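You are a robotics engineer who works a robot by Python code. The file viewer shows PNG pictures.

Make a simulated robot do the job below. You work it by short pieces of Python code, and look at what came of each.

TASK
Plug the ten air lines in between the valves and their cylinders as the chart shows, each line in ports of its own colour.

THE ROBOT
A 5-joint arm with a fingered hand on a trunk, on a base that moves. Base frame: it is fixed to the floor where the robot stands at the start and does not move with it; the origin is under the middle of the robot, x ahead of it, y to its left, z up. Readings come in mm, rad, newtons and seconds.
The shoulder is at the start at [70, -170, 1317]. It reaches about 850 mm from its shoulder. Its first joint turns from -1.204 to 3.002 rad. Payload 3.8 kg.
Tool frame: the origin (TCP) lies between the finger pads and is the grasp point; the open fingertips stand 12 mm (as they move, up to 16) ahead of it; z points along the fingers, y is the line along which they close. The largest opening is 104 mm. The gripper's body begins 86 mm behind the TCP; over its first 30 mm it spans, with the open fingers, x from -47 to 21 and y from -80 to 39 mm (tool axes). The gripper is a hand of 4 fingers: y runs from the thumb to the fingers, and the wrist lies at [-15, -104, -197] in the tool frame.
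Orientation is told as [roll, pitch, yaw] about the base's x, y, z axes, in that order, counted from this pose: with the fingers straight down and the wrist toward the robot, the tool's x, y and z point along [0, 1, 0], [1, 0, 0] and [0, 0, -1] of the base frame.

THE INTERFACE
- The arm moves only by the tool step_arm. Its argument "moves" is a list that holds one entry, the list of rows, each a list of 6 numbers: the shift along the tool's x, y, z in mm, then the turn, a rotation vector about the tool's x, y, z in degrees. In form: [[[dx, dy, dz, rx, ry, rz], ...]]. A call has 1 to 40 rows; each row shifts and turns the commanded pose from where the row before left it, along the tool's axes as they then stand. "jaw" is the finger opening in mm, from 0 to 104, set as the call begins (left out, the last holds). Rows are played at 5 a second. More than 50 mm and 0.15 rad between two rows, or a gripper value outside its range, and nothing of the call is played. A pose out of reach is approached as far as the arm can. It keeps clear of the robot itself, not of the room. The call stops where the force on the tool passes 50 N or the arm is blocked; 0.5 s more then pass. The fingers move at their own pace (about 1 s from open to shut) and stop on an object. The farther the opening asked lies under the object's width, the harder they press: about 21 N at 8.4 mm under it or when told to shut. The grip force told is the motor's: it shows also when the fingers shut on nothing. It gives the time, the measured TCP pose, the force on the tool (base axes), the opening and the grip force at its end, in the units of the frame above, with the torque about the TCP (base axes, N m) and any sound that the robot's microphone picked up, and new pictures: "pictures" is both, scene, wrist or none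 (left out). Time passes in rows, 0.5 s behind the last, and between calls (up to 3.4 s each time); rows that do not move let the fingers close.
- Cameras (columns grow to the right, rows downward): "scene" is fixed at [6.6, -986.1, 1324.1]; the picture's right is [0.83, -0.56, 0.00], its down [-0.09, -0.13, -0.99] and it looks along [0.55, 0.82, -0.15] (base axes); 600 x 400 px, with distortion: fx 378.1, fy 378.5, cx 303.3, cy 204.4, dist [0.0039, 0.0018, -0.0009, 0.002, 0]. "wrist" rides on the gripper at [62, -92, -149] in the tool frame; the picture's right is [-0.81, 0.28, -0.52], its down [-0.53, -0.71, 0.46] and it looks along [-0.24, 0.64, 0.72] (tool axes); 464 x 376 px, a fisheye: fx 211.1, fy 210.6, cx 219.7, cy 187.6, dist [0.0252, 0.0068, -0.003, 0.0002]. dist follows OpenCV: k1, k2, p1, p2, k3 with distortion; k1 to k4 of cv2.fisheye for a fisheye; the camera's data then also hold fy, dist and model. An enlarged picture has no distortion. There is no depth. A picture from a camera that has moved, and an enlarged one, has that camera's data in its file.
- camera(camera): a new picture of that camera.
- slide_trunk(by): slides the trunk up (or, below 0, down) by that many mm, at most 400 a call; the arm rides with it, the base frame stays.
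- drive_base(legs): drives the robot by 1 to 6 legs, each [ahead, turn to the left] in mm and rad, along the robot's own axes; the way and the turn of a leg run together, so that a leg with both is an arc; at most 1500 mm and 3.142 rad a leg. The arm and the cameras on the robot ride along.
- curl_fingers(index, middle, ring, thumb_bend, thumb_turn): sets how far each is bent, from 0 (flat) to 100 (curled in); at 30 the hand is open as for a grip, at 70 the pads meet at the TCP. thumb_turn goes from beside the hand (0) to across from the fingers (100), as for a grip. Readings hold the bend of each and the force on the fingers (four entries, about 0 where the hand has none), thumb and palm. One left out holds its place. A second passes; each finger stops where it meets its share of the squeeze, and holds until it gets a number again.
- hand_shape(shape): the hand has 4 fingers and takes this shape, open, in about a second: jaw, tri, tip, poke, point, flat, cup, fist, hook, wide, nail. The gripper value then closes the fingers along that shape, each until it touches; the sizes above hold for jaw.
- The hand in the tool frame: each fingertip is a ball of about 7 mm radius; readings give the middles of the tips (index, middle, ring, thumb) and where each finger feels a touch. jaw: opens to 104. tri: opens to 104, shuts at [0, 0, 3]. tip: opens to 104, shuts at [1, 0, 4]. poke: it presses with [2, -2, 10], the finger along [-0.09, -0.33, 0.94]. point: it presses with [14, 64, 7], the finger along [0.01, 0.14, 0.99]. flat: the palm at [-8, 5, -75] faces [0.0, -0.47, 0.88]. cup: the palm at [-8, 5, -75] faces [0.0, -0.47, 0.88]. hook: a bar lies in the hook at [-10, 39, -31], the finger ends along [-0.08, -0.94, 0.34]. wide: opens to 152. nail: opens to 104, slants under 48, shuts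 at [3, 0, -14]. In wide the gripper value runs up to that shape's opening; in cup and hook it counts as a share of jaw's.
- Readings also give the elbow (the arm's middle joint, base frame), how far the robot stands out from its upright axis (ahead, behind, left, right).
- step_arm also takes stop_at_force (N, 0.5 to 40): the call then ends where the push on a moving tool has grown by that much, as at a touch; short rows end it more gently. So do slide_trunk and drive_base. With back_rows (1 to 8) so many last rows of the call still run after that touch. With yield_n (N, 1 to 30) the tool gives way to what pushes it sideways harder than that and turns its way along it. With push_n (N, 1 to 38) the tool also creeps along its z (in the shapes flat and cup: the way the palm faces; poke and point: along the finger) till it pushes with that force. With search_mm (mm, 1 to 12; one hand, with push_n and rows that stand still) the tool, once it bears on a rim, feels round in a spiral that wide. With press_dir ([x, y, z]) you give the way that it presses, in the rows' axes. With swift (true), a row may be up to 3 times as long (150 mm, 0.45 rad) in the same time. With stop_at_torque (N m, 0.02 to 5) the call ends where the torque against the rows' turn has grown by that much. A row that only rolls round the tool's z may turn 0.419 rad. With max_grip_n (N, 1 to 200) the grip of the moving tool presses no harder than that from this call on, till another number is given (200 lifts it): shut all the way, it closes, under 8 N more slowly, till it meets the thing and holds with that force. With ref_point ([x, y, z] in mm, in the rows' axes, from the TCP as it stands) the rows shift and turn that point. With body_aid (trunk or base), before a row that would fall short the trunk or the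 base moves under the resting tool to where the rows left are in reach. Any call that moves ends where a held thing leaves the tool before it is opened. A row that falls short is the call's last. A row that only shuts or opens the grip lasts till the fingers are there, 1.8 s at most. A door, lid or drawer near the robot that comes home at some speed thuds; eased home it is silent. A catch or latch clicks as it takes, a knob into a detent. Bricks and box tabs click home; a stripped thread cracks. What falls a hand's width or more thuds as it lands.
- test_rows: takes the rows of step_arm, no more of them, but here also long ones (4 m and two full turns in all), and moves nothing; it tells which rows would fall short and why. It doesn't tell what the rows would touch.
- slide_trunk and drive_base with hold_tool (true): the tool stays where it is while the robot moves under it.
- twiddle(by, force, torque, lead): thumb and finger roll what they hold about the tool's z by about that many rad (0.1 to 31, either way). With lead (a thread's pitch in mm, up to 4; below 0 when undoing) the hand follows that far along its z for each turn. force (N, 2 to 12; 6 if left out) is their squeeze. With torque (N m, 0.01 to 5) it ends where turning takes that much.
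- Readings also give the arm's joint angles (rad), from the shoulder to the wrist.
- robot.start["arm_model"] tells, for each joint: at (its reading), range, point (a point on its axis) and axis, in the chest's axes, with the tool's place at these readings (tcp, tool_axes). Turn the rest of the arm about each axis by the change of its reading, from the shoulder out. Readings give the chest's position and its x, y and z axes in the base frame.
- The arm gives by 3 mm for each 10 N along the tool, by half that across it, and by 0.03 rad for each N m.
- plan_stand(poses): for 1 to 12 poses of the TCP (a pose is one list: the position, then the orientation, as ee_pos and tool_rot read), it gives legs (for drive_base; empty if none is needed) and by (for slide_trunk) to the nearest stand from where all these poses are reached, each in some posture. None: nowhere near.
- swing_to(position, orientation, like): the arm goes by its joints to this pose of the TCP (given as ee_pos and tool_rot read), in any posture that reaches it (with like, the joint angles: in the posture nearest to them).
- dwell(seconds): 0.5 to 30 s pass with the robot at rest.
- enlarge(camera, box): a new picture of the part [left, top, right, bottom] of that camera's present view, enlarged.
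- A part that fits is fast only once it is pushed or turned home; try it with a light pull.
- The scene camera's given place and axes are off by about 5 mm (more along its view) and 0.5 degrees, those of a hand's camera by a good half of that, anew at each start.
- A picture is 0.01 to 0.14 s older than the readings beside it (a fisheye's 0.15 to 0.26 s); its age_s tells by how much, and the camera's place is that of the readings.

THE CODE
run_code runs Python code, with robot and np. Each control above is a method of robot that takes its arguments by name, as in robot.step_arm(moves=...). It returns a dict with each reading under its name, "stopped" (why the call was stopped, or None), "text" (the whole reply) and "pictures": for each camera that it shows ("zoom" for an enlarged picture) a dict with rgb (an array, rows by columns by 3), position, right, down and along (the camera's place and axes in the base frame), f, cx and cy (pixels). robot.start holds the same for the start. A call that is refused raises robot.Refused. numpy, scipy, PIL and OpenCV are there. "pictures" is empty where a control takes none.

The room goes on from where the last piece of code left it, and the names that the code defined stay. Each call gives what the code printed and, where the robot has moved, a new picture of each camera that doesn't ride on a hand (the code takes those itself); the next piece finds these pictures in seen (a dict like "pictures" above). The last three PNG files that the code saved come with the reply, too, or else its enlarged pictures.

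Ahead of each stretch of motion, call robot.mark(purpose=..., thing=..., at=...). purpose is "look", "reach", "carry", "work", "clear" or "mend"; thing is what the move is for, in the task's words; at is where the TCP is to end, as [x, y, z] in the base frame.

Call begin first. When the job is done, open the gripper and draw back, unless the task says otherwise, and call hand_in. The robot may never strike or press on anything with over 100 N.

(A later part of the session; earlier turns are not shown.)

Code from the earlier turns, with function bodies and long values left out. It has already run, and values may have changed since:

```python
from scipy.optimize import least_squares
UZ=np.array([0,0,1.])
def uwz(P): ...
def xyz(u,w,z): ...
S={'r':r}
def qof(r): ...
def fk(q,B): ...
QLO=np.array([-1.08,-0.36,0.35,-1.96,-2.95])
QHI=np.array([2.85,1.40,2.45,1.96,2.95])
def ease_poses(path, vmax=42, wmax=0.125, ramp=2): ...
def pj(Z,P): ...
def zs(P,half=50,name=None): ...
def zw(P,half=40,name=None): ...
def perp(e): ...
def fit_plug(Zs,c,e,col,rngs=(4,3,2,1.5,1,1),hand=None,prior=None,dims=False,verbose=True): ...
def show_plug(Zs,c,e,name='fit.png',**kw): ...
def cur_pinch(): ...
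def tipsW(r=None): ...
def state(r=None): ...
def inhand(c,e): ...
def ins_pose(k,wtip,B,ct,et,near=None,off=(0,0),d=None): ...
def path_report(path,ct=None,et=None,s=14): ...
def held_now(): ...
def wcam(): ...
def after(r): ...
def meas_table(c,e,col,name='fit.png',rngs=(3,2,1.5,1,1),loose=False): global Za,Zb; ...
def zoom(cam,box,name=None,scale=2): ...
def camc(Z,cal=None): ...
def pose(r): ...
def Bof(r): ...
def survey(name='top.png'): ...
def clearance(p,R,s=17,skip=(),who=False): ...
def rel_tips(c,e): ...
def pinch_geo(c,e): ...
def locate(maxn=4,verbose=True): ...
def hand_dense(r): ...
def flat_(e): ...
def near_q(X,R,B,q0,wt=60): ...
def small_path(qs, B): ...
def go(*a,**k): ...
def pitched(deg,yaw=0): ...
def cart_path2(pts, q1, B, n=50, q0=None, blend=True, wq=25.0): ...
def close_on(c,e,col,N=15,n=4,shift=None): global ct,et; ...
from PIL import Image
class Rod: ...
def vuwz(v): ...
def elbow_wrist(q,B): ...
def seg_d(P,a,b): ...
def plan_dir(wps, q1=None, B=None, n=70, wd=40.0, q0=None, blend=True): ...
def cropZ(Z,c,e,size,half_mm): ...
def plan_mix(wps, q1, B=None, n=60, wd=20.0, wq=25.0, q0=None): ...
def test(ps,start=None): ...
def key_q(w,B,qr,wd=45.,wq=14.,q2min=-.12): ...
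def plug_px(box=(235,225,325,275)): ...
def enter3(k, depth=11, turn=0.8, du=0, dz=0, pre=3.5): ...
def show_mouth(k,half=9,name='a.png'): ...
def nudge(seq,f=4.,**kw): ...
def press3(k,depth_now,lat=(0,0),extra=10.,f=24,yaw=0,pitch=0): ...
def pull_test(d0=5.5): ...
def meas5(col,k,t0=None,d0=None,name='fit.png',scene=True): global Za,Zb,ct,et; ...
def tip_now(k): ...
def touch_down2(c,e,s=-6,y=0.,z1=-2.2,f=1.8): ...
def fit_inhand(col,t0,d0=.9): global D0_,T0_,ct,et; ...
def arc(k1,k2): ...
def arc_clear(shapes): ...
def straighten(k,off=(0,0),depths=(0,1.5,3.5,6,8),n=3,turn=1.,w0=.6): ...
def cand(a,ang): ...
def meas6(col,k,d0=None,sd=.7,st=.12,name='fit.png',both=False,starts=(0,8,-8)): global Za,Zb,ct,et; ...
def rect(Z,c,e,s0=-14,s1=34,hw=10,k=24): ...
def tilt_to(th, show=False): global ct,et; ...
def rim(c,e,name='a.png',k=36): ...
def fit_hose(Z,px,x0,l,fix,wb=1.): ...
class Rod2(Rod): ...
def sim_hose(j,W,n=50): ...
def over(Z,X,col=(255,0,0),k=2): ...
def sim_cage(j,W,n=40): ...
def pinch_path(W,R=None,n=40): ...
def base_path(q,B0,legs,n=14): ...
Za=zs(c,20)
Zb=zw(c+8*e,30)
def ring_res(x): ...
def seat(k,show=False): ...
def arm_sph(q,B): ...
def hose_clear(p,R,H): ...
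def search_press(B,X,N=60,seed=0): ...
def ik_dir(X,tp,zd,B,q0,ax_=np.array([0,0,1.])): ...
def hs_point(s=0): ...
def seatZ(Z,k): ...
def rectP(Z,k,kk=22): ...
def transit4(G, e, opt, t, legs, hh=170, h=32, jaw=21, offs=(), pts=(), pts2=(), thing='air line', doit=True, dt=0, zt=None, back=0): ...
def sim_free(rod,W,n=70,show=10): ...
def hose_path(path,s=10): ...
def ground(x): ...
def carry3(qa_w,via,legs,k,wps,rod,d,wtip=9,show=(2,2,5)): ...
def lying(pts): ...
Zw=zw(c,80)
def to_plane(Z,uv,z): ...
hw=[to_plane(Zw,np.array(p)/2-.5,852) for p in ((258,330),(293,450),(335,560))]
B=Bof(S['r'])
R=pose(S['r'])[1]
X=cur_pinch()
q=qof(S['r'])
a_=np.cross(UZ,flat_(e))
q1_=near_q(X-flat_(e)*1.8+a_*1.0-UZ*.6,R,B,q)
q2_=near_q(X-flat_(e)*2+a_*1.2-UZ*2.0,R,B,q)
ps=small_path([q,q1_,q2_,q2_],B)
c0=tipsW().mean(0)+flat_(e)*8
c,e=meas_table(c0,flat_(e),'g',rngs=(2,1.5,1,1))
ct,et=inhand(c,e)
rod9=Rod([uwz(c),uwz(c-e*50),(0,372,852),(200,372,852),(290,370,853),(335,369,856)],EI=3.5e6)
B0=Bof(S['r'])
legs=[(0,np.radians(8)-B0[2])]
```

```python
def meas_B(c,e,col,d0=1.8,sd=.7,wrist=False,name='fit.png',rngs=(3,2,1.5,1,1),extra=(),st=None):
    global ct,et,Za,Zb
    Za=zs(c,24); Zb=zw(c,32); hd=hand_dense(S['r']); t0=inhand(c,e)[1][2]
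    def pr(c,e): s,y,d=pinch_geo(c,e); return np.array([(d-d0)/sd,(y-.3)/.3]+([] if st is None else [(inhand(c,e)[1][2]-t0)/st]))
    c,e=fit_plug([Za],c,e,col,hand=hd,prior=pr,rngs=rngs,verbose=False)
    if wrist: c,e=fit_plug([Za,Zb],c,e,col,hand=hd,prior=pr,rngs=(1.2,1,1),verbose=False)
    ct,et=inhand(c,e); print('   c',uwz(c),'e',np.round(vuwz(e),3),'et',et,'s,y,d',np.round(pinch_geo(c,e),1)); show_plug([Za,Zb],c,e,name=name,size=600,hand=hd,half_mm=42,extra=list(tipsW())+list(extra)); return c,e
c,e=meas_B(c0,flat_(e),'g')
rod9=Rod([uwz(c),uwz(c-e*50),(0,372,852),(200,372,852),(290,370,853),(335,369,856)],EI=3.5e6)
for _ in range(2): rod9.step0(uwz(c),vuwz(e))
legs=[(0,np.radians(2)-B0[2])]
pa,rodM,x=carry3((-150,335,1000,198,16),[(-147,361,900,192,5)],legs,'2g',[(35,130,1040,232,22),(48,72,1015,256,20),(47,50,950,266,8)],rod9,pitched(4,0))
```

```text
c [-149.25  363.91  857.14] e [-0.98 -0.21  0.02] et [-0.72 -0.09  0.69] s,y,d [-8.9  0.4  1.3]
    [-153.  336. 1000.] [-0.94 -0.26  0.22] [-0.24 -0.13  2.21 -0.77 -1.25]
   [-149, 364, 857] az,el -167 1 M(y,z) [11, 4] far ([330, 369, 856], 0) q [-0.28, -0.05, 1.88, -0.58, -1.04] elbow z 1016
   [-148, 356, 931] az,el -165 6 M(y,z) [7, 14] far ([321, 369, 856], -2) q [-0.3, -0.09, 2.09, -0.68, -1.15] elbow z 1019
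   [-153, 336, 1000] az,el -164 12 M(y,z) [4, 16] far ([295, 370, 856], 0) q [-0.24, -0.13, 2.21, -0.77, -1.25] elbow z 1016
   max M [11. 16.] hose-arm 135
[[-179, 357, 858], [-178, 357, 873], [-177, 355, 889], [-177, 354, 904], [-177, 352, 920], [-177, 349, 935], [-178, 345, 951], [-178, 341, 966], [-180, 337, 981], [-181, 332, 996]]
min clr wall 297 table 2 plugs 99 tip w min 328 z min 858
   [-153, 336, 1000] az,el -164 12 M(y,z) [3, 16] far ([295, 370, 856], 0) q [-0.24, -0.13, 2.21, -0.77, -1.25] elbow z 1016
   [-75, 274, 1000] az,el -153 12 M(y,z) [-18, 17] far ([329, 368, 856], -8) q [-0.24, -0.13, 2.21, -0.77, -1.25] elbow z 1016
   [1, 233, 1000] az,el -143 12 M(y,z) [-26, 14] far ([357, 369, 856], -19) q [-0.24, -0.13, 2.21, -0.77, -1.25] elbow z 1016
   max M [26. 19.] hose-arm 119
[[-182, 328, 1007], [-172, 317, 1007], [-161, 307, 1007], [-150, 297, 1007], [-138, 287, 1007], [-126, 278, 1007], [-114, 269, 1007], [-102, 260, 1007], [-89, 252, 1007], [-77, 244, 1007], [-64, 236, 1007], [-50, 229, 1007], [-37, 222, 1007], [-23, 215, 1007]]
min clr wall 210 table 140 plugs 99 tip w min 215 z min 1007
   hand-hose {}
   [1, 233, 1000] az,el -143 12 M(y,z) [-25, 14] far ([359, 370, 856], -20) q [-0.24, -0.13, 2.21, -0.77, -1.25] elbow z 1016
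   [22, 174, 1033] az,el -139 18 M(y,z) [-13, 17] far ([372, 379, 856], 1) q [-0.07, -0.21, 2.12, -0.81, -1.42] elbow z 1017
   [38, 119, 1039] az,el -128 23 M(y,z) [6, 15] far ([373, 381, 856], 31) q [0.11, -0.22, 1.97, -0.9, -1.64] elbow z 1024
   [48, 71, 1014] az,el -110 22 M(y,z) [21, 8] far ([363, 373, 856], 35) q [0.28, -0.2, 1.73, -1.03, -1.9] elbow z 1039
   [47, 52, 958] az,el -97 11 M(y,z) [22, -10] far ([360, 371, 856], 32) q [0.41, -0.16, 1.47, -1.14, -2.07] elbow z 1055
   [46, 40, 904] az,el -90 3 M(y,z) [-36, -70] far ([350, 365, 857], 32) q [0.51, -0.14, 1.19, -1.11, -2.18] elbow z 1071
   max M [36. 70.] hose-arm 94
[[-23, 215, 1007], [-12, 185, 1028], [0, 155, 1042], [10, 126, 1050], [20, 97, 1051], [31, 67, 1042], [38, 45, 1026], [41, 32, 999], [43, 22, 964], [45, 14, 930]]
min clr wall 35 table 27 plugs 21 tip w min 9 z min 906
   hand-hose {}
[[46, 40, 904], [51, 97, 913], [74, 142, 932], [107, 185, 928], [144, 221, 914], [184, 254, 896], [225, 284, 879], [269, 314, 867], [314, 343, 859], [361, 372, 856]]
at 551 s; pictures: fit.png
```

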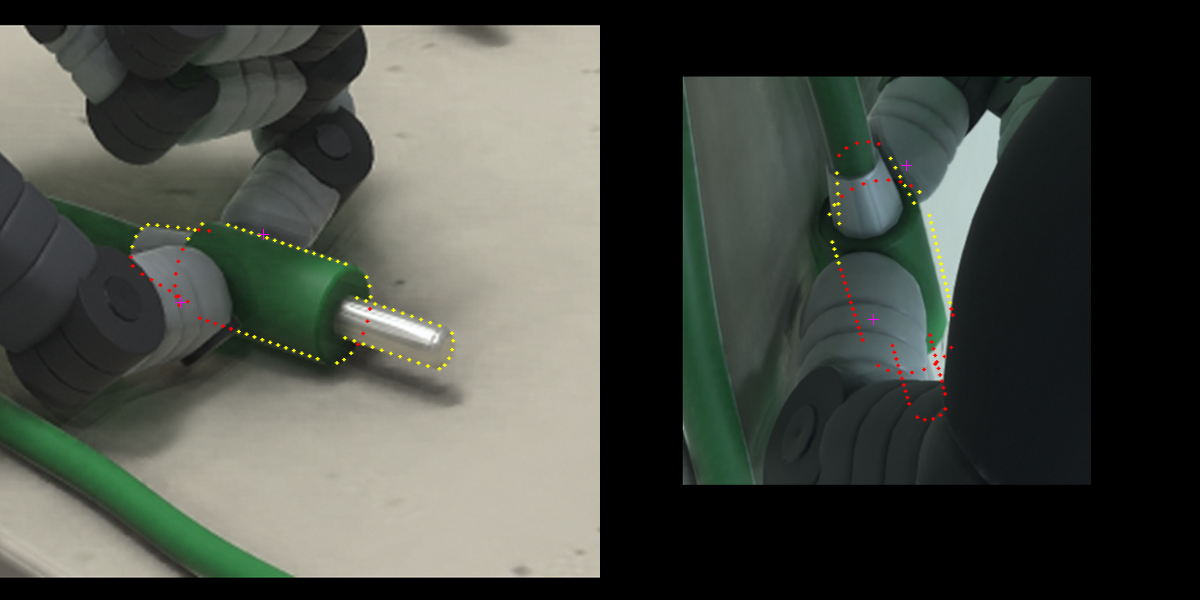

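```python
c,e=meas_B(c,e,'g',wrist=True,d0=2.)
legs=[(0,np.radians(9)-B0[2])]
pa,rodM,x=carry3((-158,338,1002,197,16),[(-149,361,900,192,5)],legs,'2g',[(50,130,1035,236,22),(48,72,1010,257,20),(47,50,950,266,8)],rod9,pitched(4,0),show=(1,1,4))
if plan_dir.Q[:,1].min()>-.125:
    ps=ease_poses(pa,vmax=24,wmax=.1,ramp=3); print(test(ps))
    robot.mark(purpose='carry',thing='green air line, plug to valve 2',at=[float(v) for v in x[2]])
    r=go(ps,max_grip_n=19); state(); assert r['stopped'] is None
    r=after(robot.drive_base(legs=[[float(a),float(b)] for a,b in legs])); locate(); state(); Zs=survey()
```

```text
c [-149.37  364.    857.27] e [-0.98 -0.21  0.02] et [-0.72 -0.09  0.69] s,y,d [-9.   0.3  1.1]
    [-158.  338. 1002.] [-0.93 -0.24  0.27] [-0.26 -0.12  2.2  -0.67 -1.25]
   [-149, 364, 857] az,el -167 1 M(y,z) [11, 4] far ([330, 369, 856], 0) q [-0.28, -0.05, 1.88, -0.58, -1.04] elbow z 1016
   [-158, 338, 1002] az,el -165 15 M(y,z) [3, 15] far ([290, 370, 856], 0) q [-0.26, -0.12, 2.2, -0.67, -1.25] elbow z 1017
   max M [11. 15.] hose-arm 135
[[-179, 357, 858], [-179, 357, 874], [-179, 355, 890], [-179, 354, 906], [-179, 352, 922], [-180, 349, 938], [-181, 346, 954], [-182, 342, 969], [-184, 338, 985], [-185, 334, 1000]]
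min clr wall 300 table 2 plugs 99 tip w min 331 z min 858
   [-158, 338, 1002] az,el -165 15 M(y,z) [3, 15] far ([289, 370, 856], 0) q [-0.26, -0.12, 2.2, -0.67, -1.25] elbow z 1017
   [54, 212, 1002] az,el -137 15 M(y,z) [-33, 12] far ([365, 372, 856], -24) q [-0.26, -0.12, 2.2, -0.67, -1.25] elbow z 1017
   max M [33. 19.] hose-arm 116
[[-187, 331, 1010], [-173, 316, 1010], [-158, 303, 1010], [-143, 289, 1010], [-127, 277, 1010], [-111, 265, 1010], [-94, 253, 1010], [-77, 243, 1010], [-60, 232, 1010], [-42, 223, 1010], [-24, 214, 1010], [-5, 206, 1010], [13, 199, 1010], [32, 192, 1010]]
min clr wall 192 table 133 plugs 99 tip w min 192 z min 1010
   hand-hose {}
   [54, 212, 1002] az,el -137 15 M(y,z) [-32, 12] far ([367, 372, 856], -25) q [-0.26, -0.12, 2.2, -0.67, -1.25] elbow z 1017
   [51, 150, 1033] az,el -131 24 M(y,z) [-5, 15] far ([386, 390, 856], 13) q [-0.07, -0.08, 2.1, -0.76, -1.41] elbow z 1011
   [49, 91, 1024] az,el -115 27 M(y,z) [16, 8] far ([372, 380, 856], 34) q [0.14, -0.05, 1.91, -0.92, -1.68] elbow z 1019
   [47, 58, 980] az,el -100 18 M(y,z) [22, -2] far ([359, 372, 856], 34) q [0.3, -0.04, 1.67, -1.1, -1.92] elbow z 1035
   [46, 42, 914] az,el -90 5 M(y,z) [-19, -53] far ([353, 368, 856], 32) q [0.43, -0.03, 1.35, -1.17, -2.08] elbow z 1055
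   [46, 40, 904] az,el -90 3 M(y,z) [-41, -68] far ([349, 366, 857], 32) q [0.45, -0.02, 1.3, -1.16, -2.1] elbow z 1057
   max M [41. 68.] hose-arm 92
[[32, 192, 1010], [32, 164, 1031], [32, 137, 1043], [33, 111, 1048], [35, 84, 1045], [38, 58, 1033], [40, 41, 1017], [42, 29, 990], [44, 21, 958], [45, 13, 927]]
min clr wall 35 table 24 plugs 22 tip w min 9 z min 906
   hand-hose {}
[[46, 40, 904], [51, 97, 913], [74, 142, 932], [107, 185, 928], [144, 222, 914], [183, 254, 896], [225, 285, 879], [268, 314, 867], [313, 343, 859], [360, 373, 856]]
every row is in reach
fingertips at the last pose, as now bent (base frame): [[559.0, -246.0, 1000.0], [528.0, -225.0, 1029.0], [525.0, -230.0, 1047.0], [537.0, -258.0, 998.0]]
t 553.2 stop: None uwz [-161.32  332.93  993.61] F(u,w,z) [ 1.11 -0.93 -0.1 ] w 8.0 gf 8.4 q [-0.26 -0.11  2.19 -0.67 -1.24] zs 1350.2 {}
   err(u,w,z) [-0.07 -0.65 -1.43] deg [ 0.1   0.04 -0.08] 10 rows
   tips [2.5, 10.4, -13.3] [2.7, -13.5, -14.5] ff [7.8, 0.1, 0.0, 0.1, 7.6, 0.0] bend [74.0, 100.0, 100.0, 50.0, 100.0] touch [[3.5, 6.3, -13.3], None, None, [2.2, -8.7, -12.3]] T [-0.01, -0.02, -0.02]
t 555.2 stop: None uwz [ 59.3  202.57 993.89] F(u,w,z) [0.72 0.12 0.6 ] w 8.0 gf 8.4 q [-0.26 -0.11  2.19 -0.67 -1.25] zs 1350.2 {}
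   B [151.024, 59.161, 0.166, 1351.058]
   locate ['2b', '1g', 'Bb', '2g'] corr(u,w,z) [-1.58  1.15 -0.63] res 0.34 read- [0.4 2.  1.5] fk- [1.1 1.6 0. ]
   tips [2.5, 10.4, -13.3] [2.7, -13.5, -14.5] ff [8.2, 0.0, 0.1, 0.0, 7.8, 0.1] bend [74.0, 100.0, 100.0, 50.0, 100.0] touch [[3.8, 6.0, -13.2], None, None, [3.2, -7.0, -12.6]] T [0.0, 0.01, 0.0]
at 561 s; pictures: scene, fit.png, top.png
```

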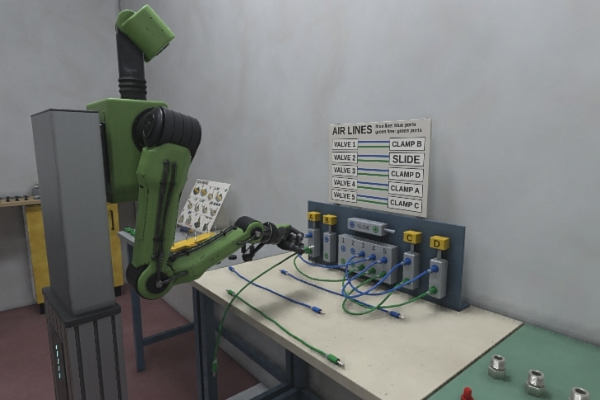

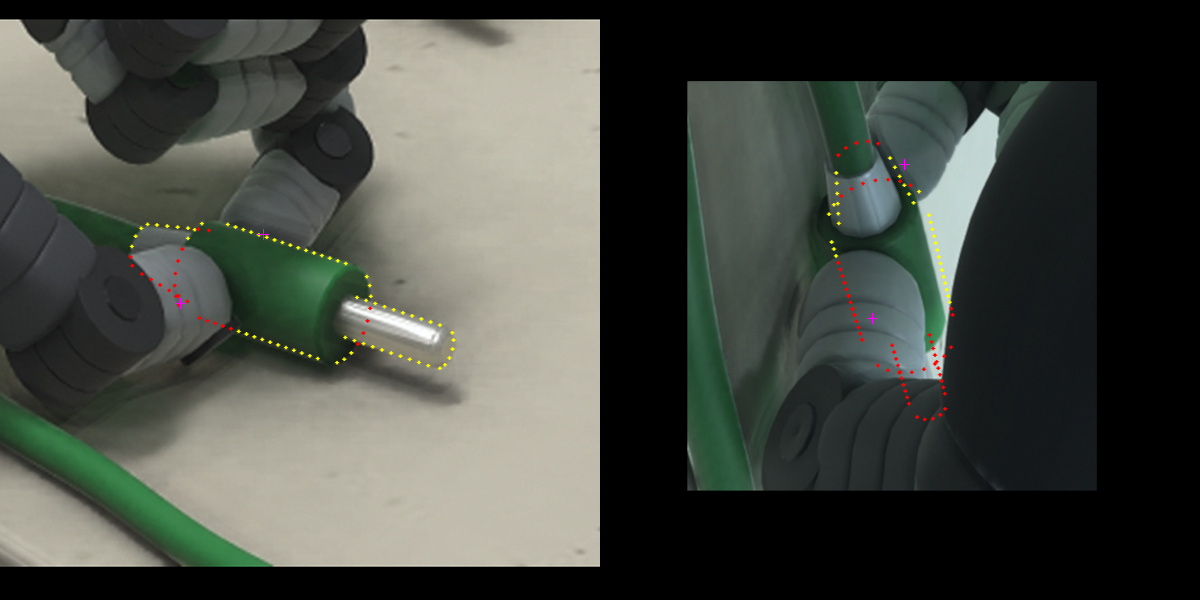

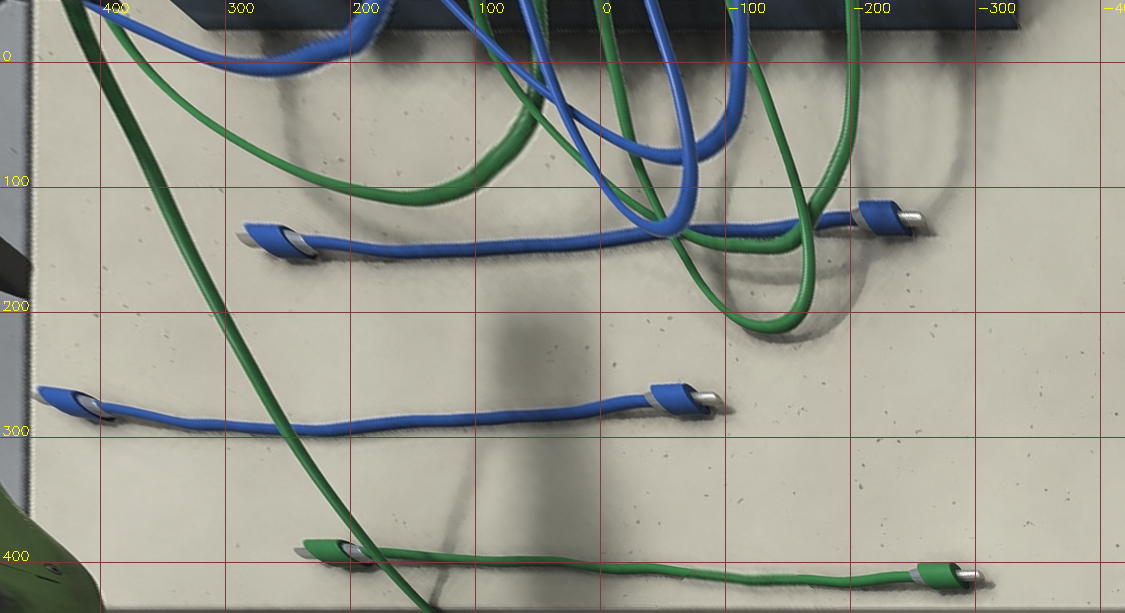

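```python
c,e=held_now(); c,e=meas_B(c,e,'g',wrist=False,d0=1.5,sd=1.)
Image.fromarray(over(zoom('scene',[180,200,400,345]),[])).save('a.png')
```

```text
c [  59.08  208.54 1001.03] e [-0.59 -0.79  0.14] et [-0.6   0.07  0.8 ] s,y,d [-9.1  0.3 -2.4]
at 562 s; pictures: fit.png, a.png
```

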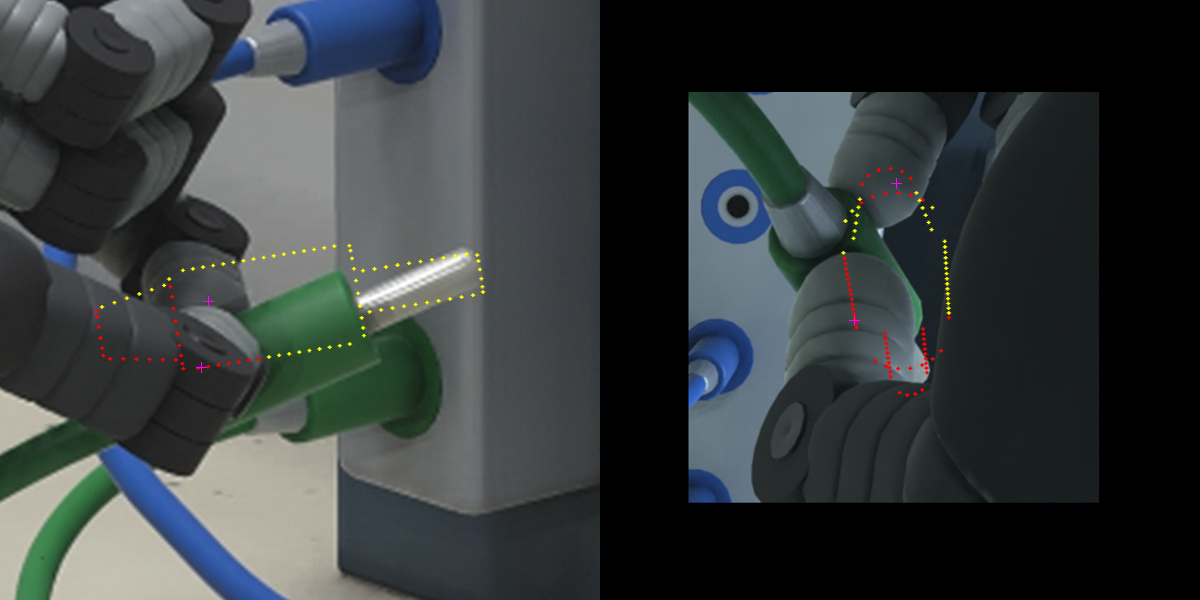

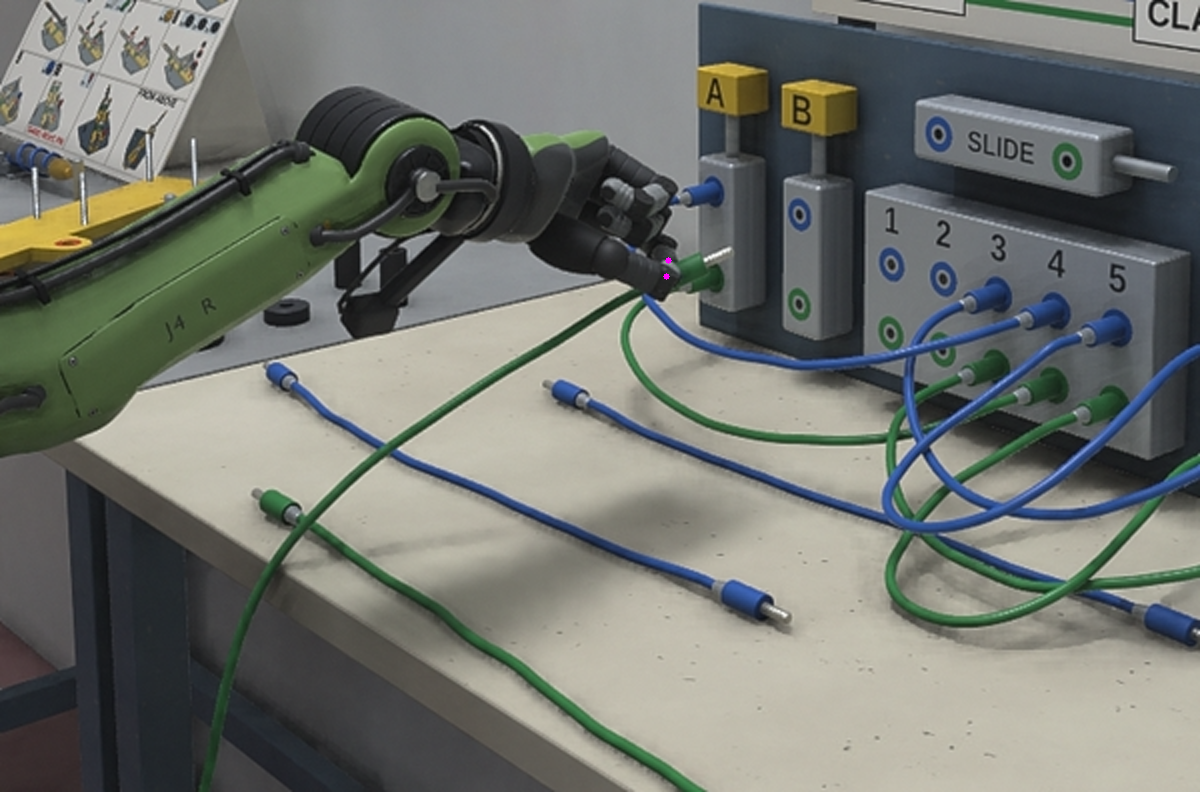

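```python
def key_fit(c,e,keys,size=600,half=42,d0=1.5,sd=1.5,name='fit.png',col='g',refine=True):
    # keys: (view 0 scene/1 wrist, s along the plug, x, y in the shown picture)
    global ct,et
    Cs=[cropZ(Z,c,e,size,half) for Z in (Za,Zb)]; a,b=perp(e); hd=hand_dense(S['r'])
    def un(x): e2=e+a*x[3]+b*x[4]; return c+x[:3],e2/np.linalg.norm(e2)
    def pr(c,e): s,y,d=pinch_geo(c,e); return np.array([(d-d0)/sd,(y-.3)/1.])
    def res(x): c2,e2=un(x); return np.r_[np.concatenate([(pj(Cs[v],c2+e2*s)-[px-size*v,py])/3 for v,s,px,py in keys]),pr(c2,e2)]
    s_=least_squares(res,np.zeros(5)); c2,e2=un(s_.x); print('   key res',np.round(s_.fun*3,0),inhand(c2,e2)[1],np.round(pinch_geo(c2,e2),1))
    if refine: c2,e2=fit_plug([Za,Zb],c2,e2,col,hand=hd,prior=pr,rngs=(1.2,1,1),verbose=False)
    ct,et=inhand(c2,e2); print('   c',uwz(c2),'e',np.round(vuwz(e2),3),'et',et,'s,y,d',np.round(pinch_geo(c2,e2),1)); show_plug([Za,Zb],c2,e2,name=name,size=size,hand=hd,half_mm=half,extra=list(tipsW())); return c2,e2
c,e=key_fit(c,e,[(0,30.7,474,264),(0,12.8,360,317),(1,-20.5,792,203),(1,-12.8,813,235)])
```

```text
key res [ 1. -0. -1. -0.  1.  0.  2. -1. 11. -4.] [-0.8  0.1  0.6] [-7.8 -0.9  7. ]
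   c [ 58.32 207.49 994.47] e [-0.51 -0.78  0.37] et [-0.76  0.16  0.63] s,y,d [-8.2 -1.2  6.3]
at 562 s; pictures: fit.png
```

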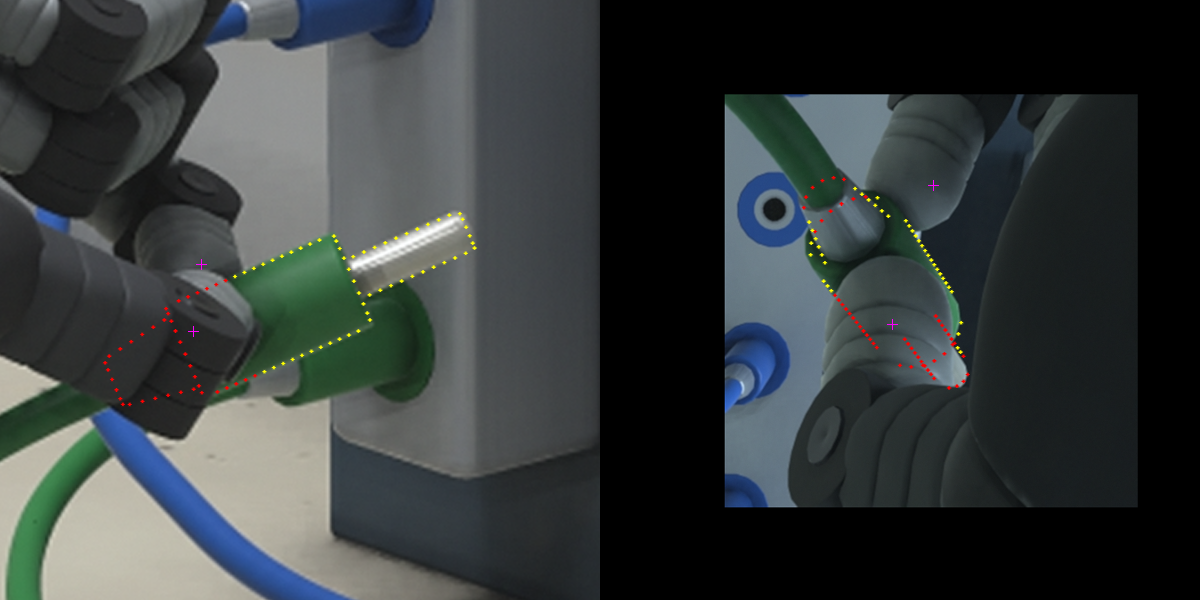

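```python
B=Bof(S['r'])
for pit,yw in ((4,0),(8,0),(6,4),(6,-4)):
    row=[]
    for w in (9,-6,-18):
        x=ins_pose('2g',w,B,ct,et,d=pitched(pit,yw)); row.append(f'r{np.degrees(x[0]):.0f} q2 {x[1][1]:.2f} {np.round(clearance(x[2],x[3],10)).astype(int).tolist()}')
    print(pit,yw,row)
x=ins_pose('2g',10,B,ct,et,d=pitched(6,0)); q5=x[1]
pc=plan_mix([(52,125,1020,243,22),(48,70,1000,259,20),(47,50,948,267,10)],q5,B,n=30); path_report(pc,ct,et); hose_path(pc); print(plan_dir.Q.min(0))
```

```text
4 0 ['r-36 q2 -0.02 [24, 35, 31]', 'r-36 q2 -0.02 [9, 35, 24]', 'r-36 q2 -0.02 [-3, 35, 21]']
8 0 ['r-36 q2 -0.02 [26, 32, 31]', 'r-36 q2 -0.02 [11, 32, 22]', 'r-36 q2 -0.02 [-1, 32, 19]']
6 4 ['r-39 q2 -0.02 [28, 31, 30]', 'r-39 q2 -0.02 [13, 31, 22]', 'r-39 q2 -0.02 [1, 31, 19]']
6 -4 ['r-32 q2 -0.02 [22, 35, 32]', 'r-32 q2 -0.02 [7, 35, 24]', 'r-32 q2 -0.02 [-5, 35, 21]']
[[43, 184, 1006], [41, 156, 1021], [41, 129, 1031], [40, 103, 1034], [41, 77, 1031], [41, 53, 1021], [43, 38, 1007], [44, 28, 982], [45, 20, 954], [46, 13, 926]]
min clr wall 26 table 32 plugs 30 tip w min 10 z min 906
   hand-hose {}
[-0.26 -0.11  1.37 -1.01 -1.82]
at 562 s; pictures: none, as the robot has not moved
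```

```python
x=ins_pose('2g',13,B,ct,et,d=pitched(6,2)); q5=x[1]
pc=plan_mix([(52,125,1015,243,22),(48,72,997,259,20),(47,53,948,267,10)],q5,B,n=30); ps=ease_poses(pc,vmax=20,wmax=.09,ramp=3); print(len(ps),test(ps))
r=go(ps); state(); locate(); c,e=held_now(); Za=zs(c,24); Zb=zw(c,32); show_plug([Za,Zb],c,e,name='fit.png',size=600,hand=hand_dense(S['r']),half_mm=42,extra=list(tipsW()))
Image.fromarray(over(zoom('scene',[200,220,400,352]),[])).save('a.png')
```

```text
16 every row is in reach
fingertips at the last pose, as now bent (base frame): [[811.0, -13.0, 900.0], [785.0, 3.0, 937.0], [791.0, 11.0, 952.0], [810.0, -30.0, 915.0]]
t 563.6 stop: stopped in row 7: the held thing left the tool; the commanded pose is now the measured one uwz [  54.49  132.41 1014.48] F(u,w,z) [-0.72 -0.12 -0.9 ] w 0.2 gf 8.2 q [-0.04 -0.07  2.05 -0.75 -1.37] zs 1351.0 {}
   err(u,w,z) [ 10.5   91.95 113.79] deg [ 30.67 -23.63 -17.02] 16 rows
   tips [3.8, 5.3, -13.1] [1.8, -6.9, -13.6] ff [0.0, 0.1, 0.0, 0.0, 0.0, 0.0] bend [76.0, 93.0, 95.0, 52.0, 100.0] touch None T [0.02, -0.01, -0.04]
   locate ['1b', '2b', '1g', 'Bb'] corr(u,w,z) [-1.99 -0.    0.13] res 0.38 read- [0.8 0.9 1. ] fk- [0.1 0.8 0.7]
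at 566 s; pictures: scene, fit.png, a.png
```

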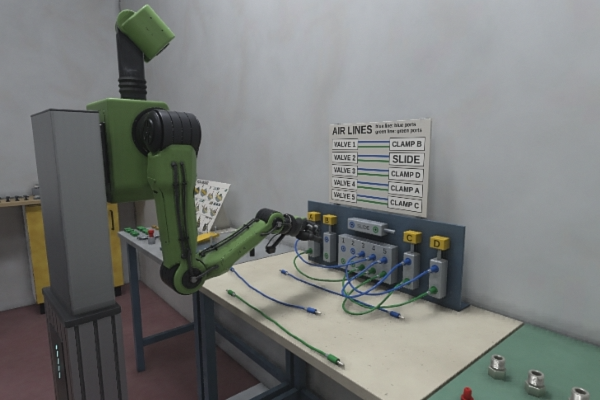

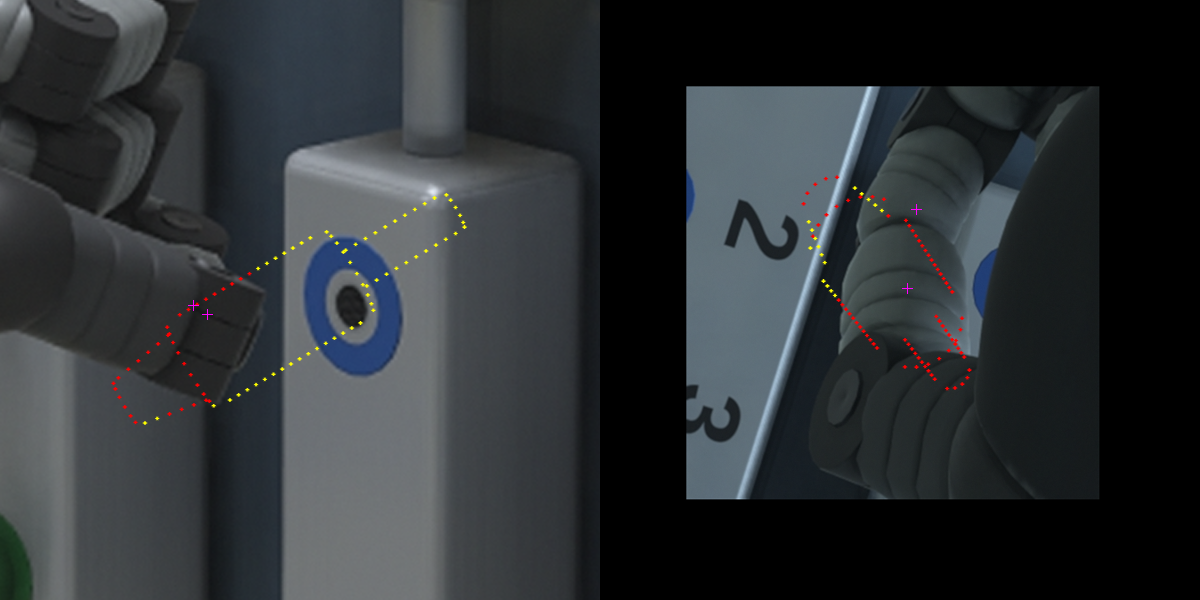

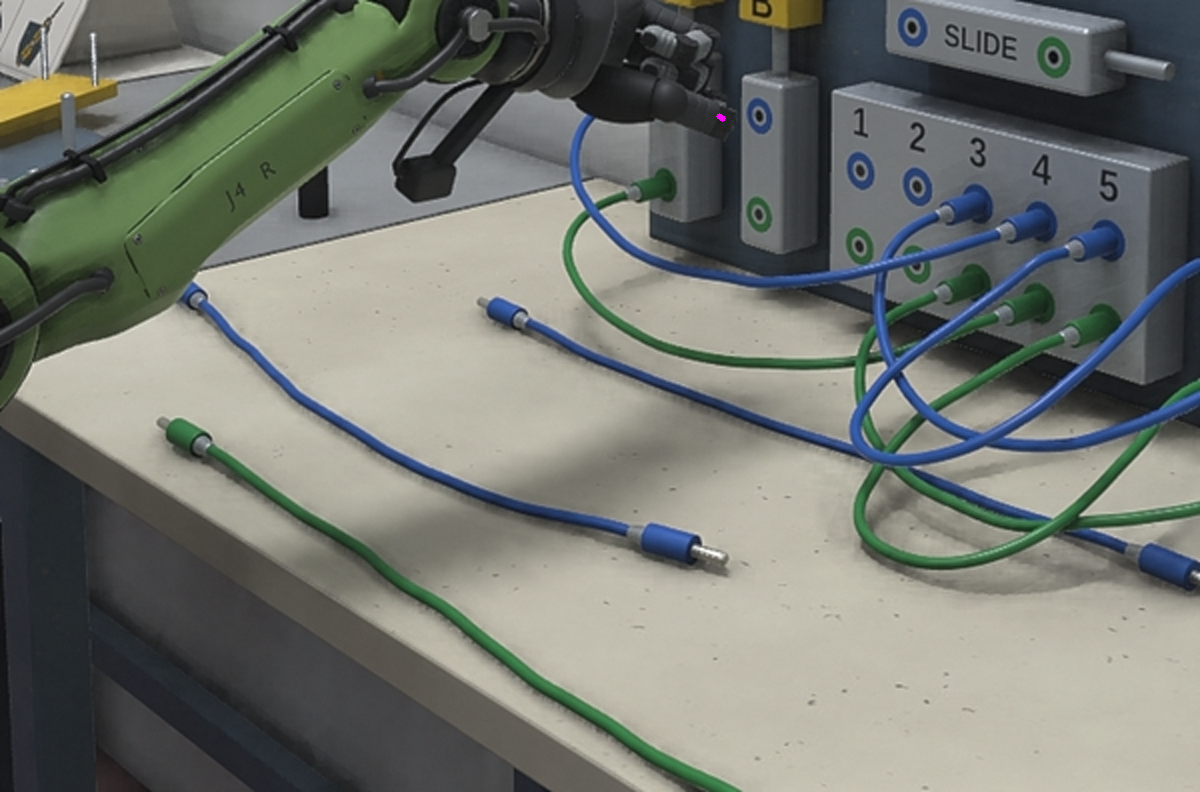

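```python
print(S['r'].get('heard'), S['r']['text'][-1200:])
Image.fromarray(over(zoom('scene',[0,200,300,400]),[])).save('a.png')
Wp=robot.camera(camera='wrist')['pictures']['wrist']; Image.fromarray(Wp['rgb']).resize((928,752),Image.BICUBIC).save('b.png')
print(robot.start['text'][:1500])
```

```text
None clock: 563.6
ee_pos: [731.8, -27.8, 1015.5]
tool_rot: [-1.166, -0.016, 1.063]
contact_force: [0.2, -0.7, -0.9]
torque: [0.02, -0.01, -0.04]
gripper_width: 0.2
grasp_force: 8.2
shape: nail
bend: [76.0, 93.0, 95.0, 52.0, 100.0]
finger forces: [0.0, 0.1, 0.0, 0.0, 0.0, 0.0]
fingertips: [[3.8, 5.3, -13.1], [-9.0, -3.2, -47.3], [-25.5, -6.8, -55.4], [1.8, -6.9, -13.6]]
joint angles: [-0.037, -0.065, 0.0, 2.047, 0.0, -0.75, -1.372]
elbow: [262.9, -75.0, 1011.7]
joints allow a turn about the tool's z of: [0.0, -0.349]
trunk travel left (down, up): [-803.0, 137.0]
robot x, y, heading: [151.0, 60.2, 0.161]
stands out: [574.0, 272.0, 309.0, 309.0]
chest position: [149.8, 58.2, 1351.0]
chest axes: [[0.9864, 0.1641, 0.0013], [-0.1641, 0.9864, 0.0], [-0.0013, -0.0002, 1.0]]
stopped in row 7: the held thing left the tool; the commanded pose is now the measured one
clock: 0.0
ee_pos: [429.5, -627.2, 1437.7]
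tool_rot: [0.0, -0.001, 0.0]
contact_force: [0.6, -0.6, 0.2]
torque: [0.0, 0.01, 0.01]
gripper_width: 103.6
grasp_force: 0.1
shape: jaw
bend: [30.0, 30.0, 30.0, 30.0, 97.0]
finger forces: [0.1, 0.0, 0.1, 0.0, 0.1, 0.1]
fingertips: [[5.8, 57.5, 3.1], [-11.5, 59.6, 3.9], [-27.5, 59.0, 0.2], [0.0, -59.2, 1.8]]
joint angles: [2.217, 0.874, 0.0, 0.354, 0.0, -1.925, -0.874]
elbow: [225.6, -426.3, 1473.4]
trunk travel left (down, up): [-770.0, 170.0]
robot x, y, heading: [3.8, 2.6, 0.003]
stands out: [505.0, 272.0, 309.0, 694.0]
chest position: [-0.1, -0.7, 1316.6]
chest axes: [[1.0, 0.0, -0.0001], [0.0, 1.0, 0.0003], [0.0001, -0.0003, 1.0]]
at 566 s; pictures: a.png, b.png
```

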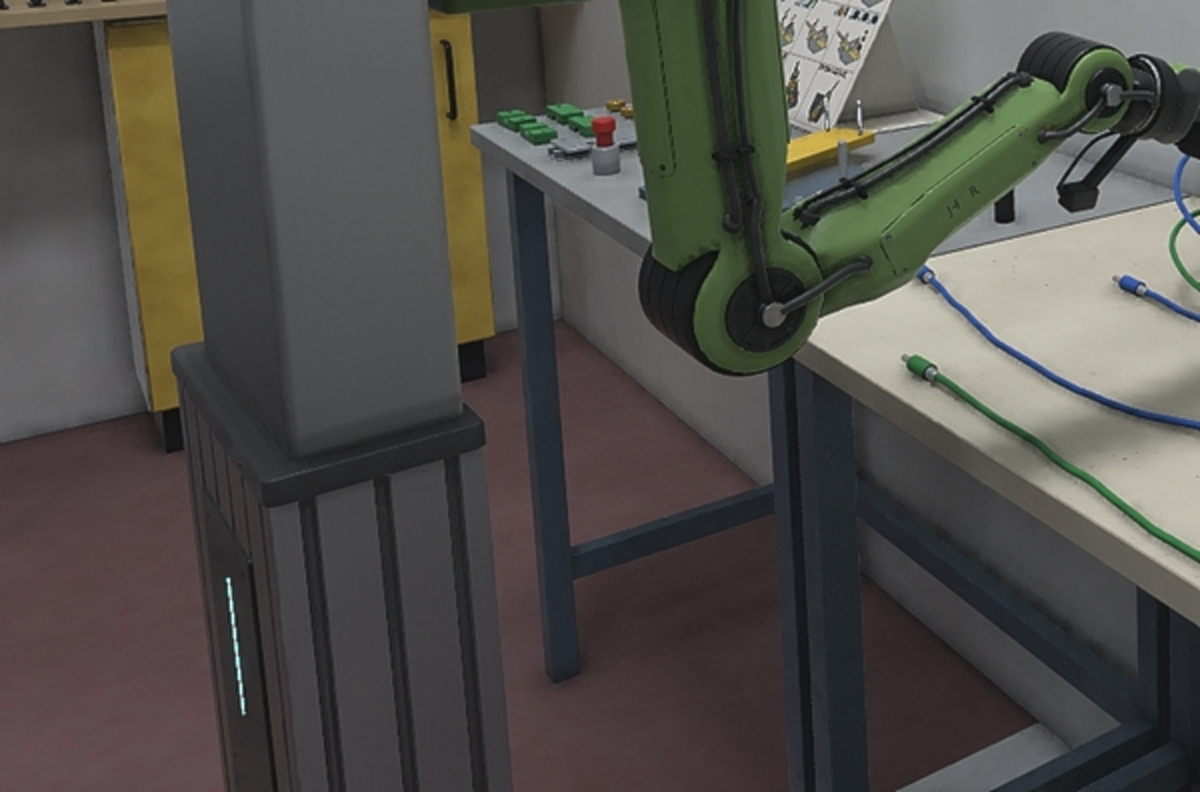

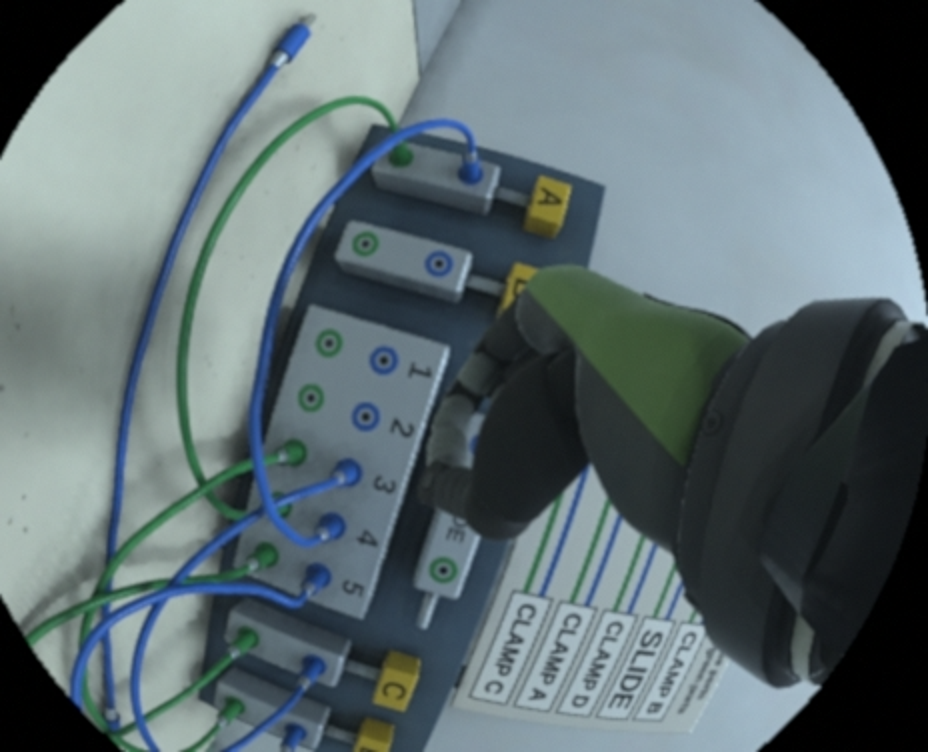

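```python
B=Bof(S['r']); CAMT=np.array([62,-92,-149.]); dT=np.array([.11,.47,.87]); dT/=np.linalg.norm(dT); tgt=xyz(140,480,50)
def look_q(tgt,B,wmin=490,N=30,zc=(930,1150)):
    rg=np.random.default_rng(1); out=[]; lo=QLO.copy(); lo[1]=-.1
    def res(q):
        p,R=fk(q,B); o=p+R@CAMT; d=tgt-o; d/=np.linalg.norm(d); U=uwz(o); cl=clearance(p,R,0); J=elbow_wrist(q,B)
        ray=np.array([uwz(o+d*s) for s in np.arange(40,500,40)]); oc=min(seg_d(ray,uwz(J[2]),uwz(J[3])),seg_d(ray,uwz(J[1]),uwz(J[2])))
        return np.r_[(R@dT-d)*60,min(U[1]-wmin,0),min(U[2]-zc[0],0),max(U[2]-zc[1],0),min(cl[1]-50,0),min(oc-130,0)*.3,(q-qof(S['r']))*8]
    for i in range(N):
        s_=least_squares(res,np.clip(qof(S['r'])+rg.normal(size=5)*.6*(i>0),lo+.06,QHI-.06),bounds=(lo+.04,QHI-.04),max_nfev=40); out.append((s_.cost,s_.x))
    out.sort(key=lambda x:x[0]); return out
o_=look_q(tgt,B,N=14); last=[]
for cst,q in o_[:8]:
    if any(abs(q-l).max()<.1 for l in last): continue
    last.append(q); p_,R_=fk(q,B); print(round(cst),q,'cam',np.round(uwz(p_+R_@CAMT)),'tcp',np.round(uwz(p_)),[np.round(uwz(j)).tolist() for j in elbow_wrist(q,B)[1:4]])
```

```text
114 [-0.38  0.03  2.41 -1.78 -0.38] cam [ 102.  490. 1066.] tcp [ 37. 435. 901.] [[36.0, 622.0, 1350.0], [21.0, 718.0, 1024.0], [41.0, 452.0, 1124.0]]
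at 566 s; pictures: none, as the robot has not moved
```

```python
ql=np.array([-0.36,0.05,2.43,-1.85,-0.38]); p_,R_=fk(ql,B); print(uwz(p_),uwz(p_+R_@CAMT))
pth=cart_path2([xyz(48,290,985)],ql,B); path_report(pth,s=21); hose_path(pth,21); ps=ease_poses(pth,vmax=40,wmax=.13,ramp=2); print(len(ps),test(ps))
robot.mark(purpose='look',thing='fallen green air line',at=[float(v) for v in ps[-1][0]])
r=go(ps,jaw=21,max_grip_n=200)
Wp=robot.camera(camera='wrist')['pictures']['wrist']; Image.fromarray(Wp['rgb']).resize((1392,1128),Image.BICUBIC).save('b.png')
```

```text
[ 29.56 439.01 908.94] [  97.48  489.85 1074.2 ]
min clr wall 119 table 51 plugs 99
   hand-hose {}
13 every row is in reach
fingertips at the last pose, as now bent (base frame): [[435.0, -74.0, 919.0], [451.0, -72.0, 963.0], [461.0, -85.0, 972.0], [428.0, -80.0, 926.0]]
t 568.8 stop: None uwz [ 30.94 436.77 906.34] F(u,w,z) [-0.32  0.74 -0.7 ] w 21.3 gf 0.0 q [-0.36  0.05  2.43 -1.85 -0.38] zs 1350.5 {}
   err(u,w,z) [ 1.38 -2.24 -2.6 ] deg [0.13 0.02 0.03] 13 rows
at 569 s; pictures: scene, b.png
```

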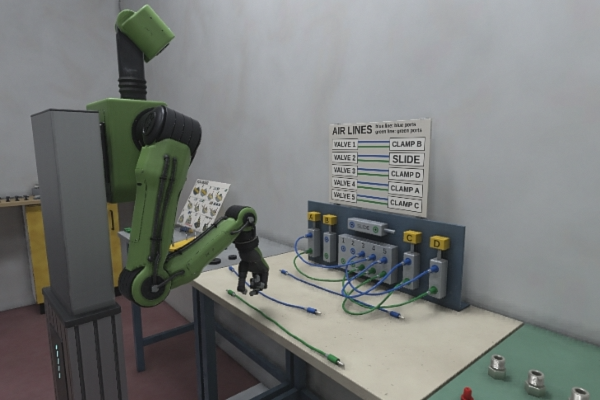

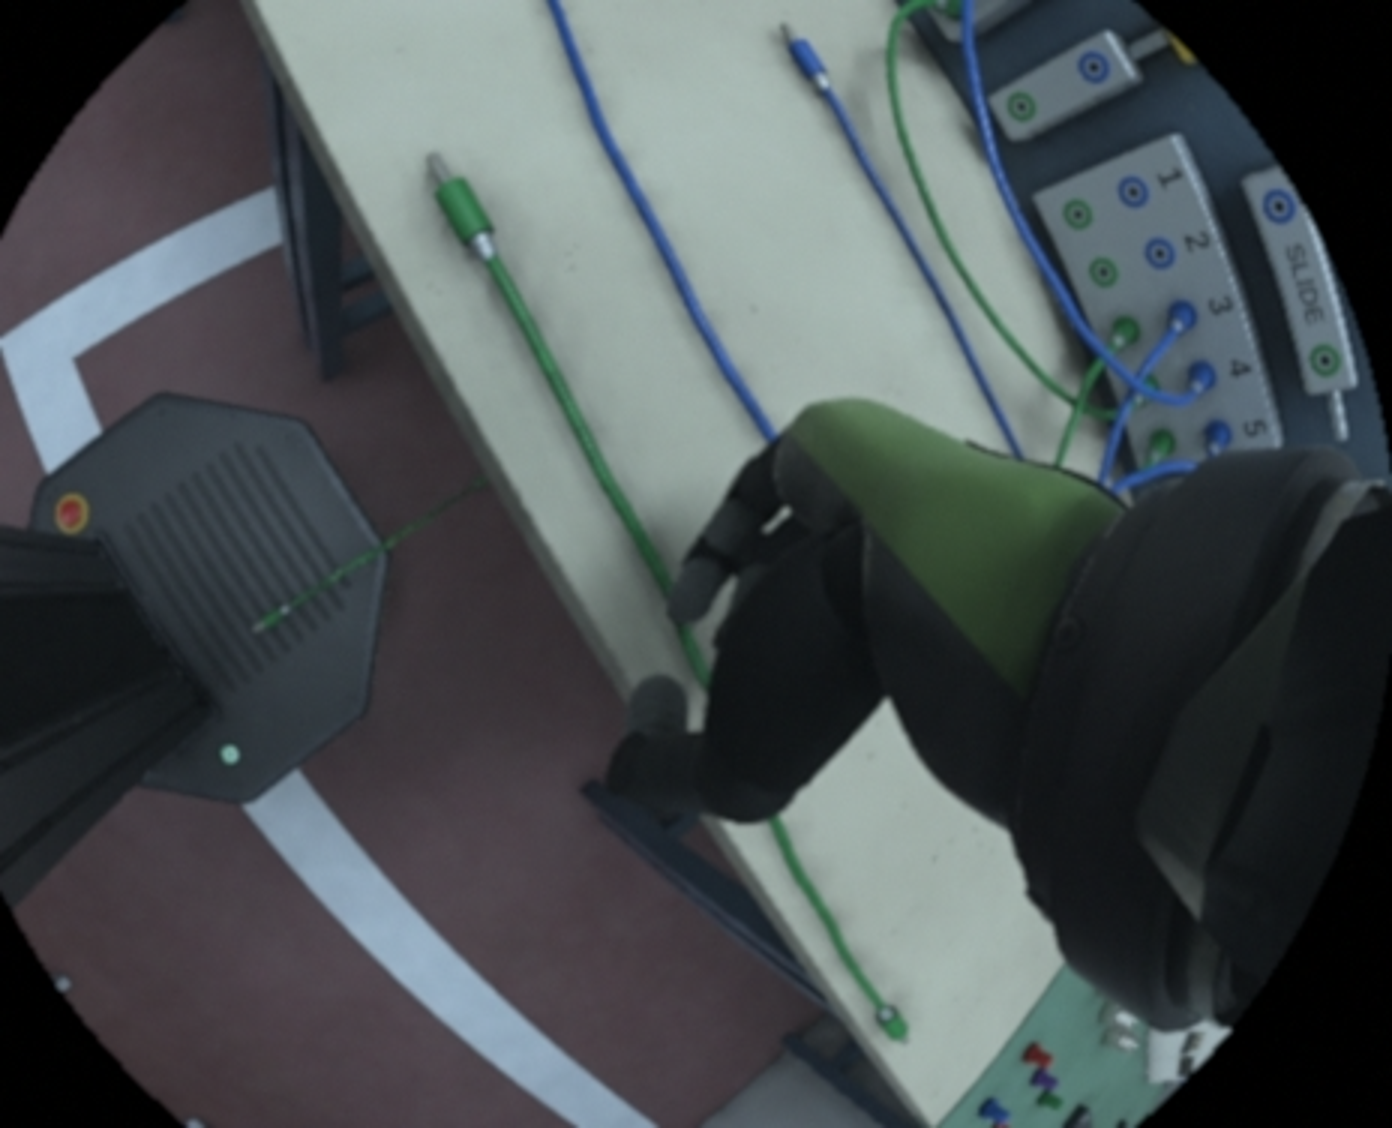

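```python
Z1=zoom('wrist',[70,130,190,250]); im=over(Z1,[],k=3); Image.fromarray(np.clip((im/255.)**.6*255,0,255).astype(np.uint8)).save('a.png')
Wc=wcam(); B=Bof(S['r'])
def plane_pt(Z,uv,z,x0=None):
    o,M=camc(Z); f=lambda x:pj(Z,np.array([x[0],x[1],z]))-np.array(uv); return np.r_[least_squares(f,o[:2] if x0 is None else x0).x,z]
def rob(P,B): c_,s_=np.cos(B[2]),np.sin(B[2]); d=P[:2]-B[:2]; return np.array([c_*d[0]+s_*d[1],-s_*d[0]+c_*d[1],P[2]])
corn=np.array([(165,393),(303,420),(387,553),(365,712),(248,803),(42,482)])/3-.33
for z in (150,200,250,300,350):
    print(z,[np.round(rob(plane_pt(Wc,p,z),B)[:2]).astype(int).tolist() for p in corn],'plug',np.round(rob(plane_pt(Wc,np.array([268,621])/3-.33,z+7),B)[:2]))
print('hose on floor at view edge',np.round(uwz(plane_pt(Wc,np.array([485,483])/3-.33,3))),'leg feet',np.round(uwz(plane_pt(Wc,np.array([328,378])/3,0))),np.round(uwz(plane_pt(Wc,np.array([588,790])/3,0))))
```

```text
150 [[93, 283], [247, 132], [245, -96], [85, -260], [-141, -259], [-134, 288]] plug [ 51. -76.]
200 [[99, 262], [244, 118], [243, -97], [91, -252], [-122, -251], [-115, 266]] plug [ 59. -78.]
250 [[105, 240], [242, 105], [240, -98], [97, -244], [-104, -244], [-97, 245]] plug [ 68. -80.]
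300 [[111, 219], [239, 92], [238, -99], [104, -236], [-85, -236], [-79, 223]] plug [ 76. -82.]
350 [[117, 197], [237, 78], [236, -100], [110, -228], [-67, -228], [-61, 201]] plug [ 84. -84.]
hose on floor at view edge [138. 238.   3.] leg feet [428. 385.   0.] [-434.  379.    0.]
at 569 s; pictures: a.png
```

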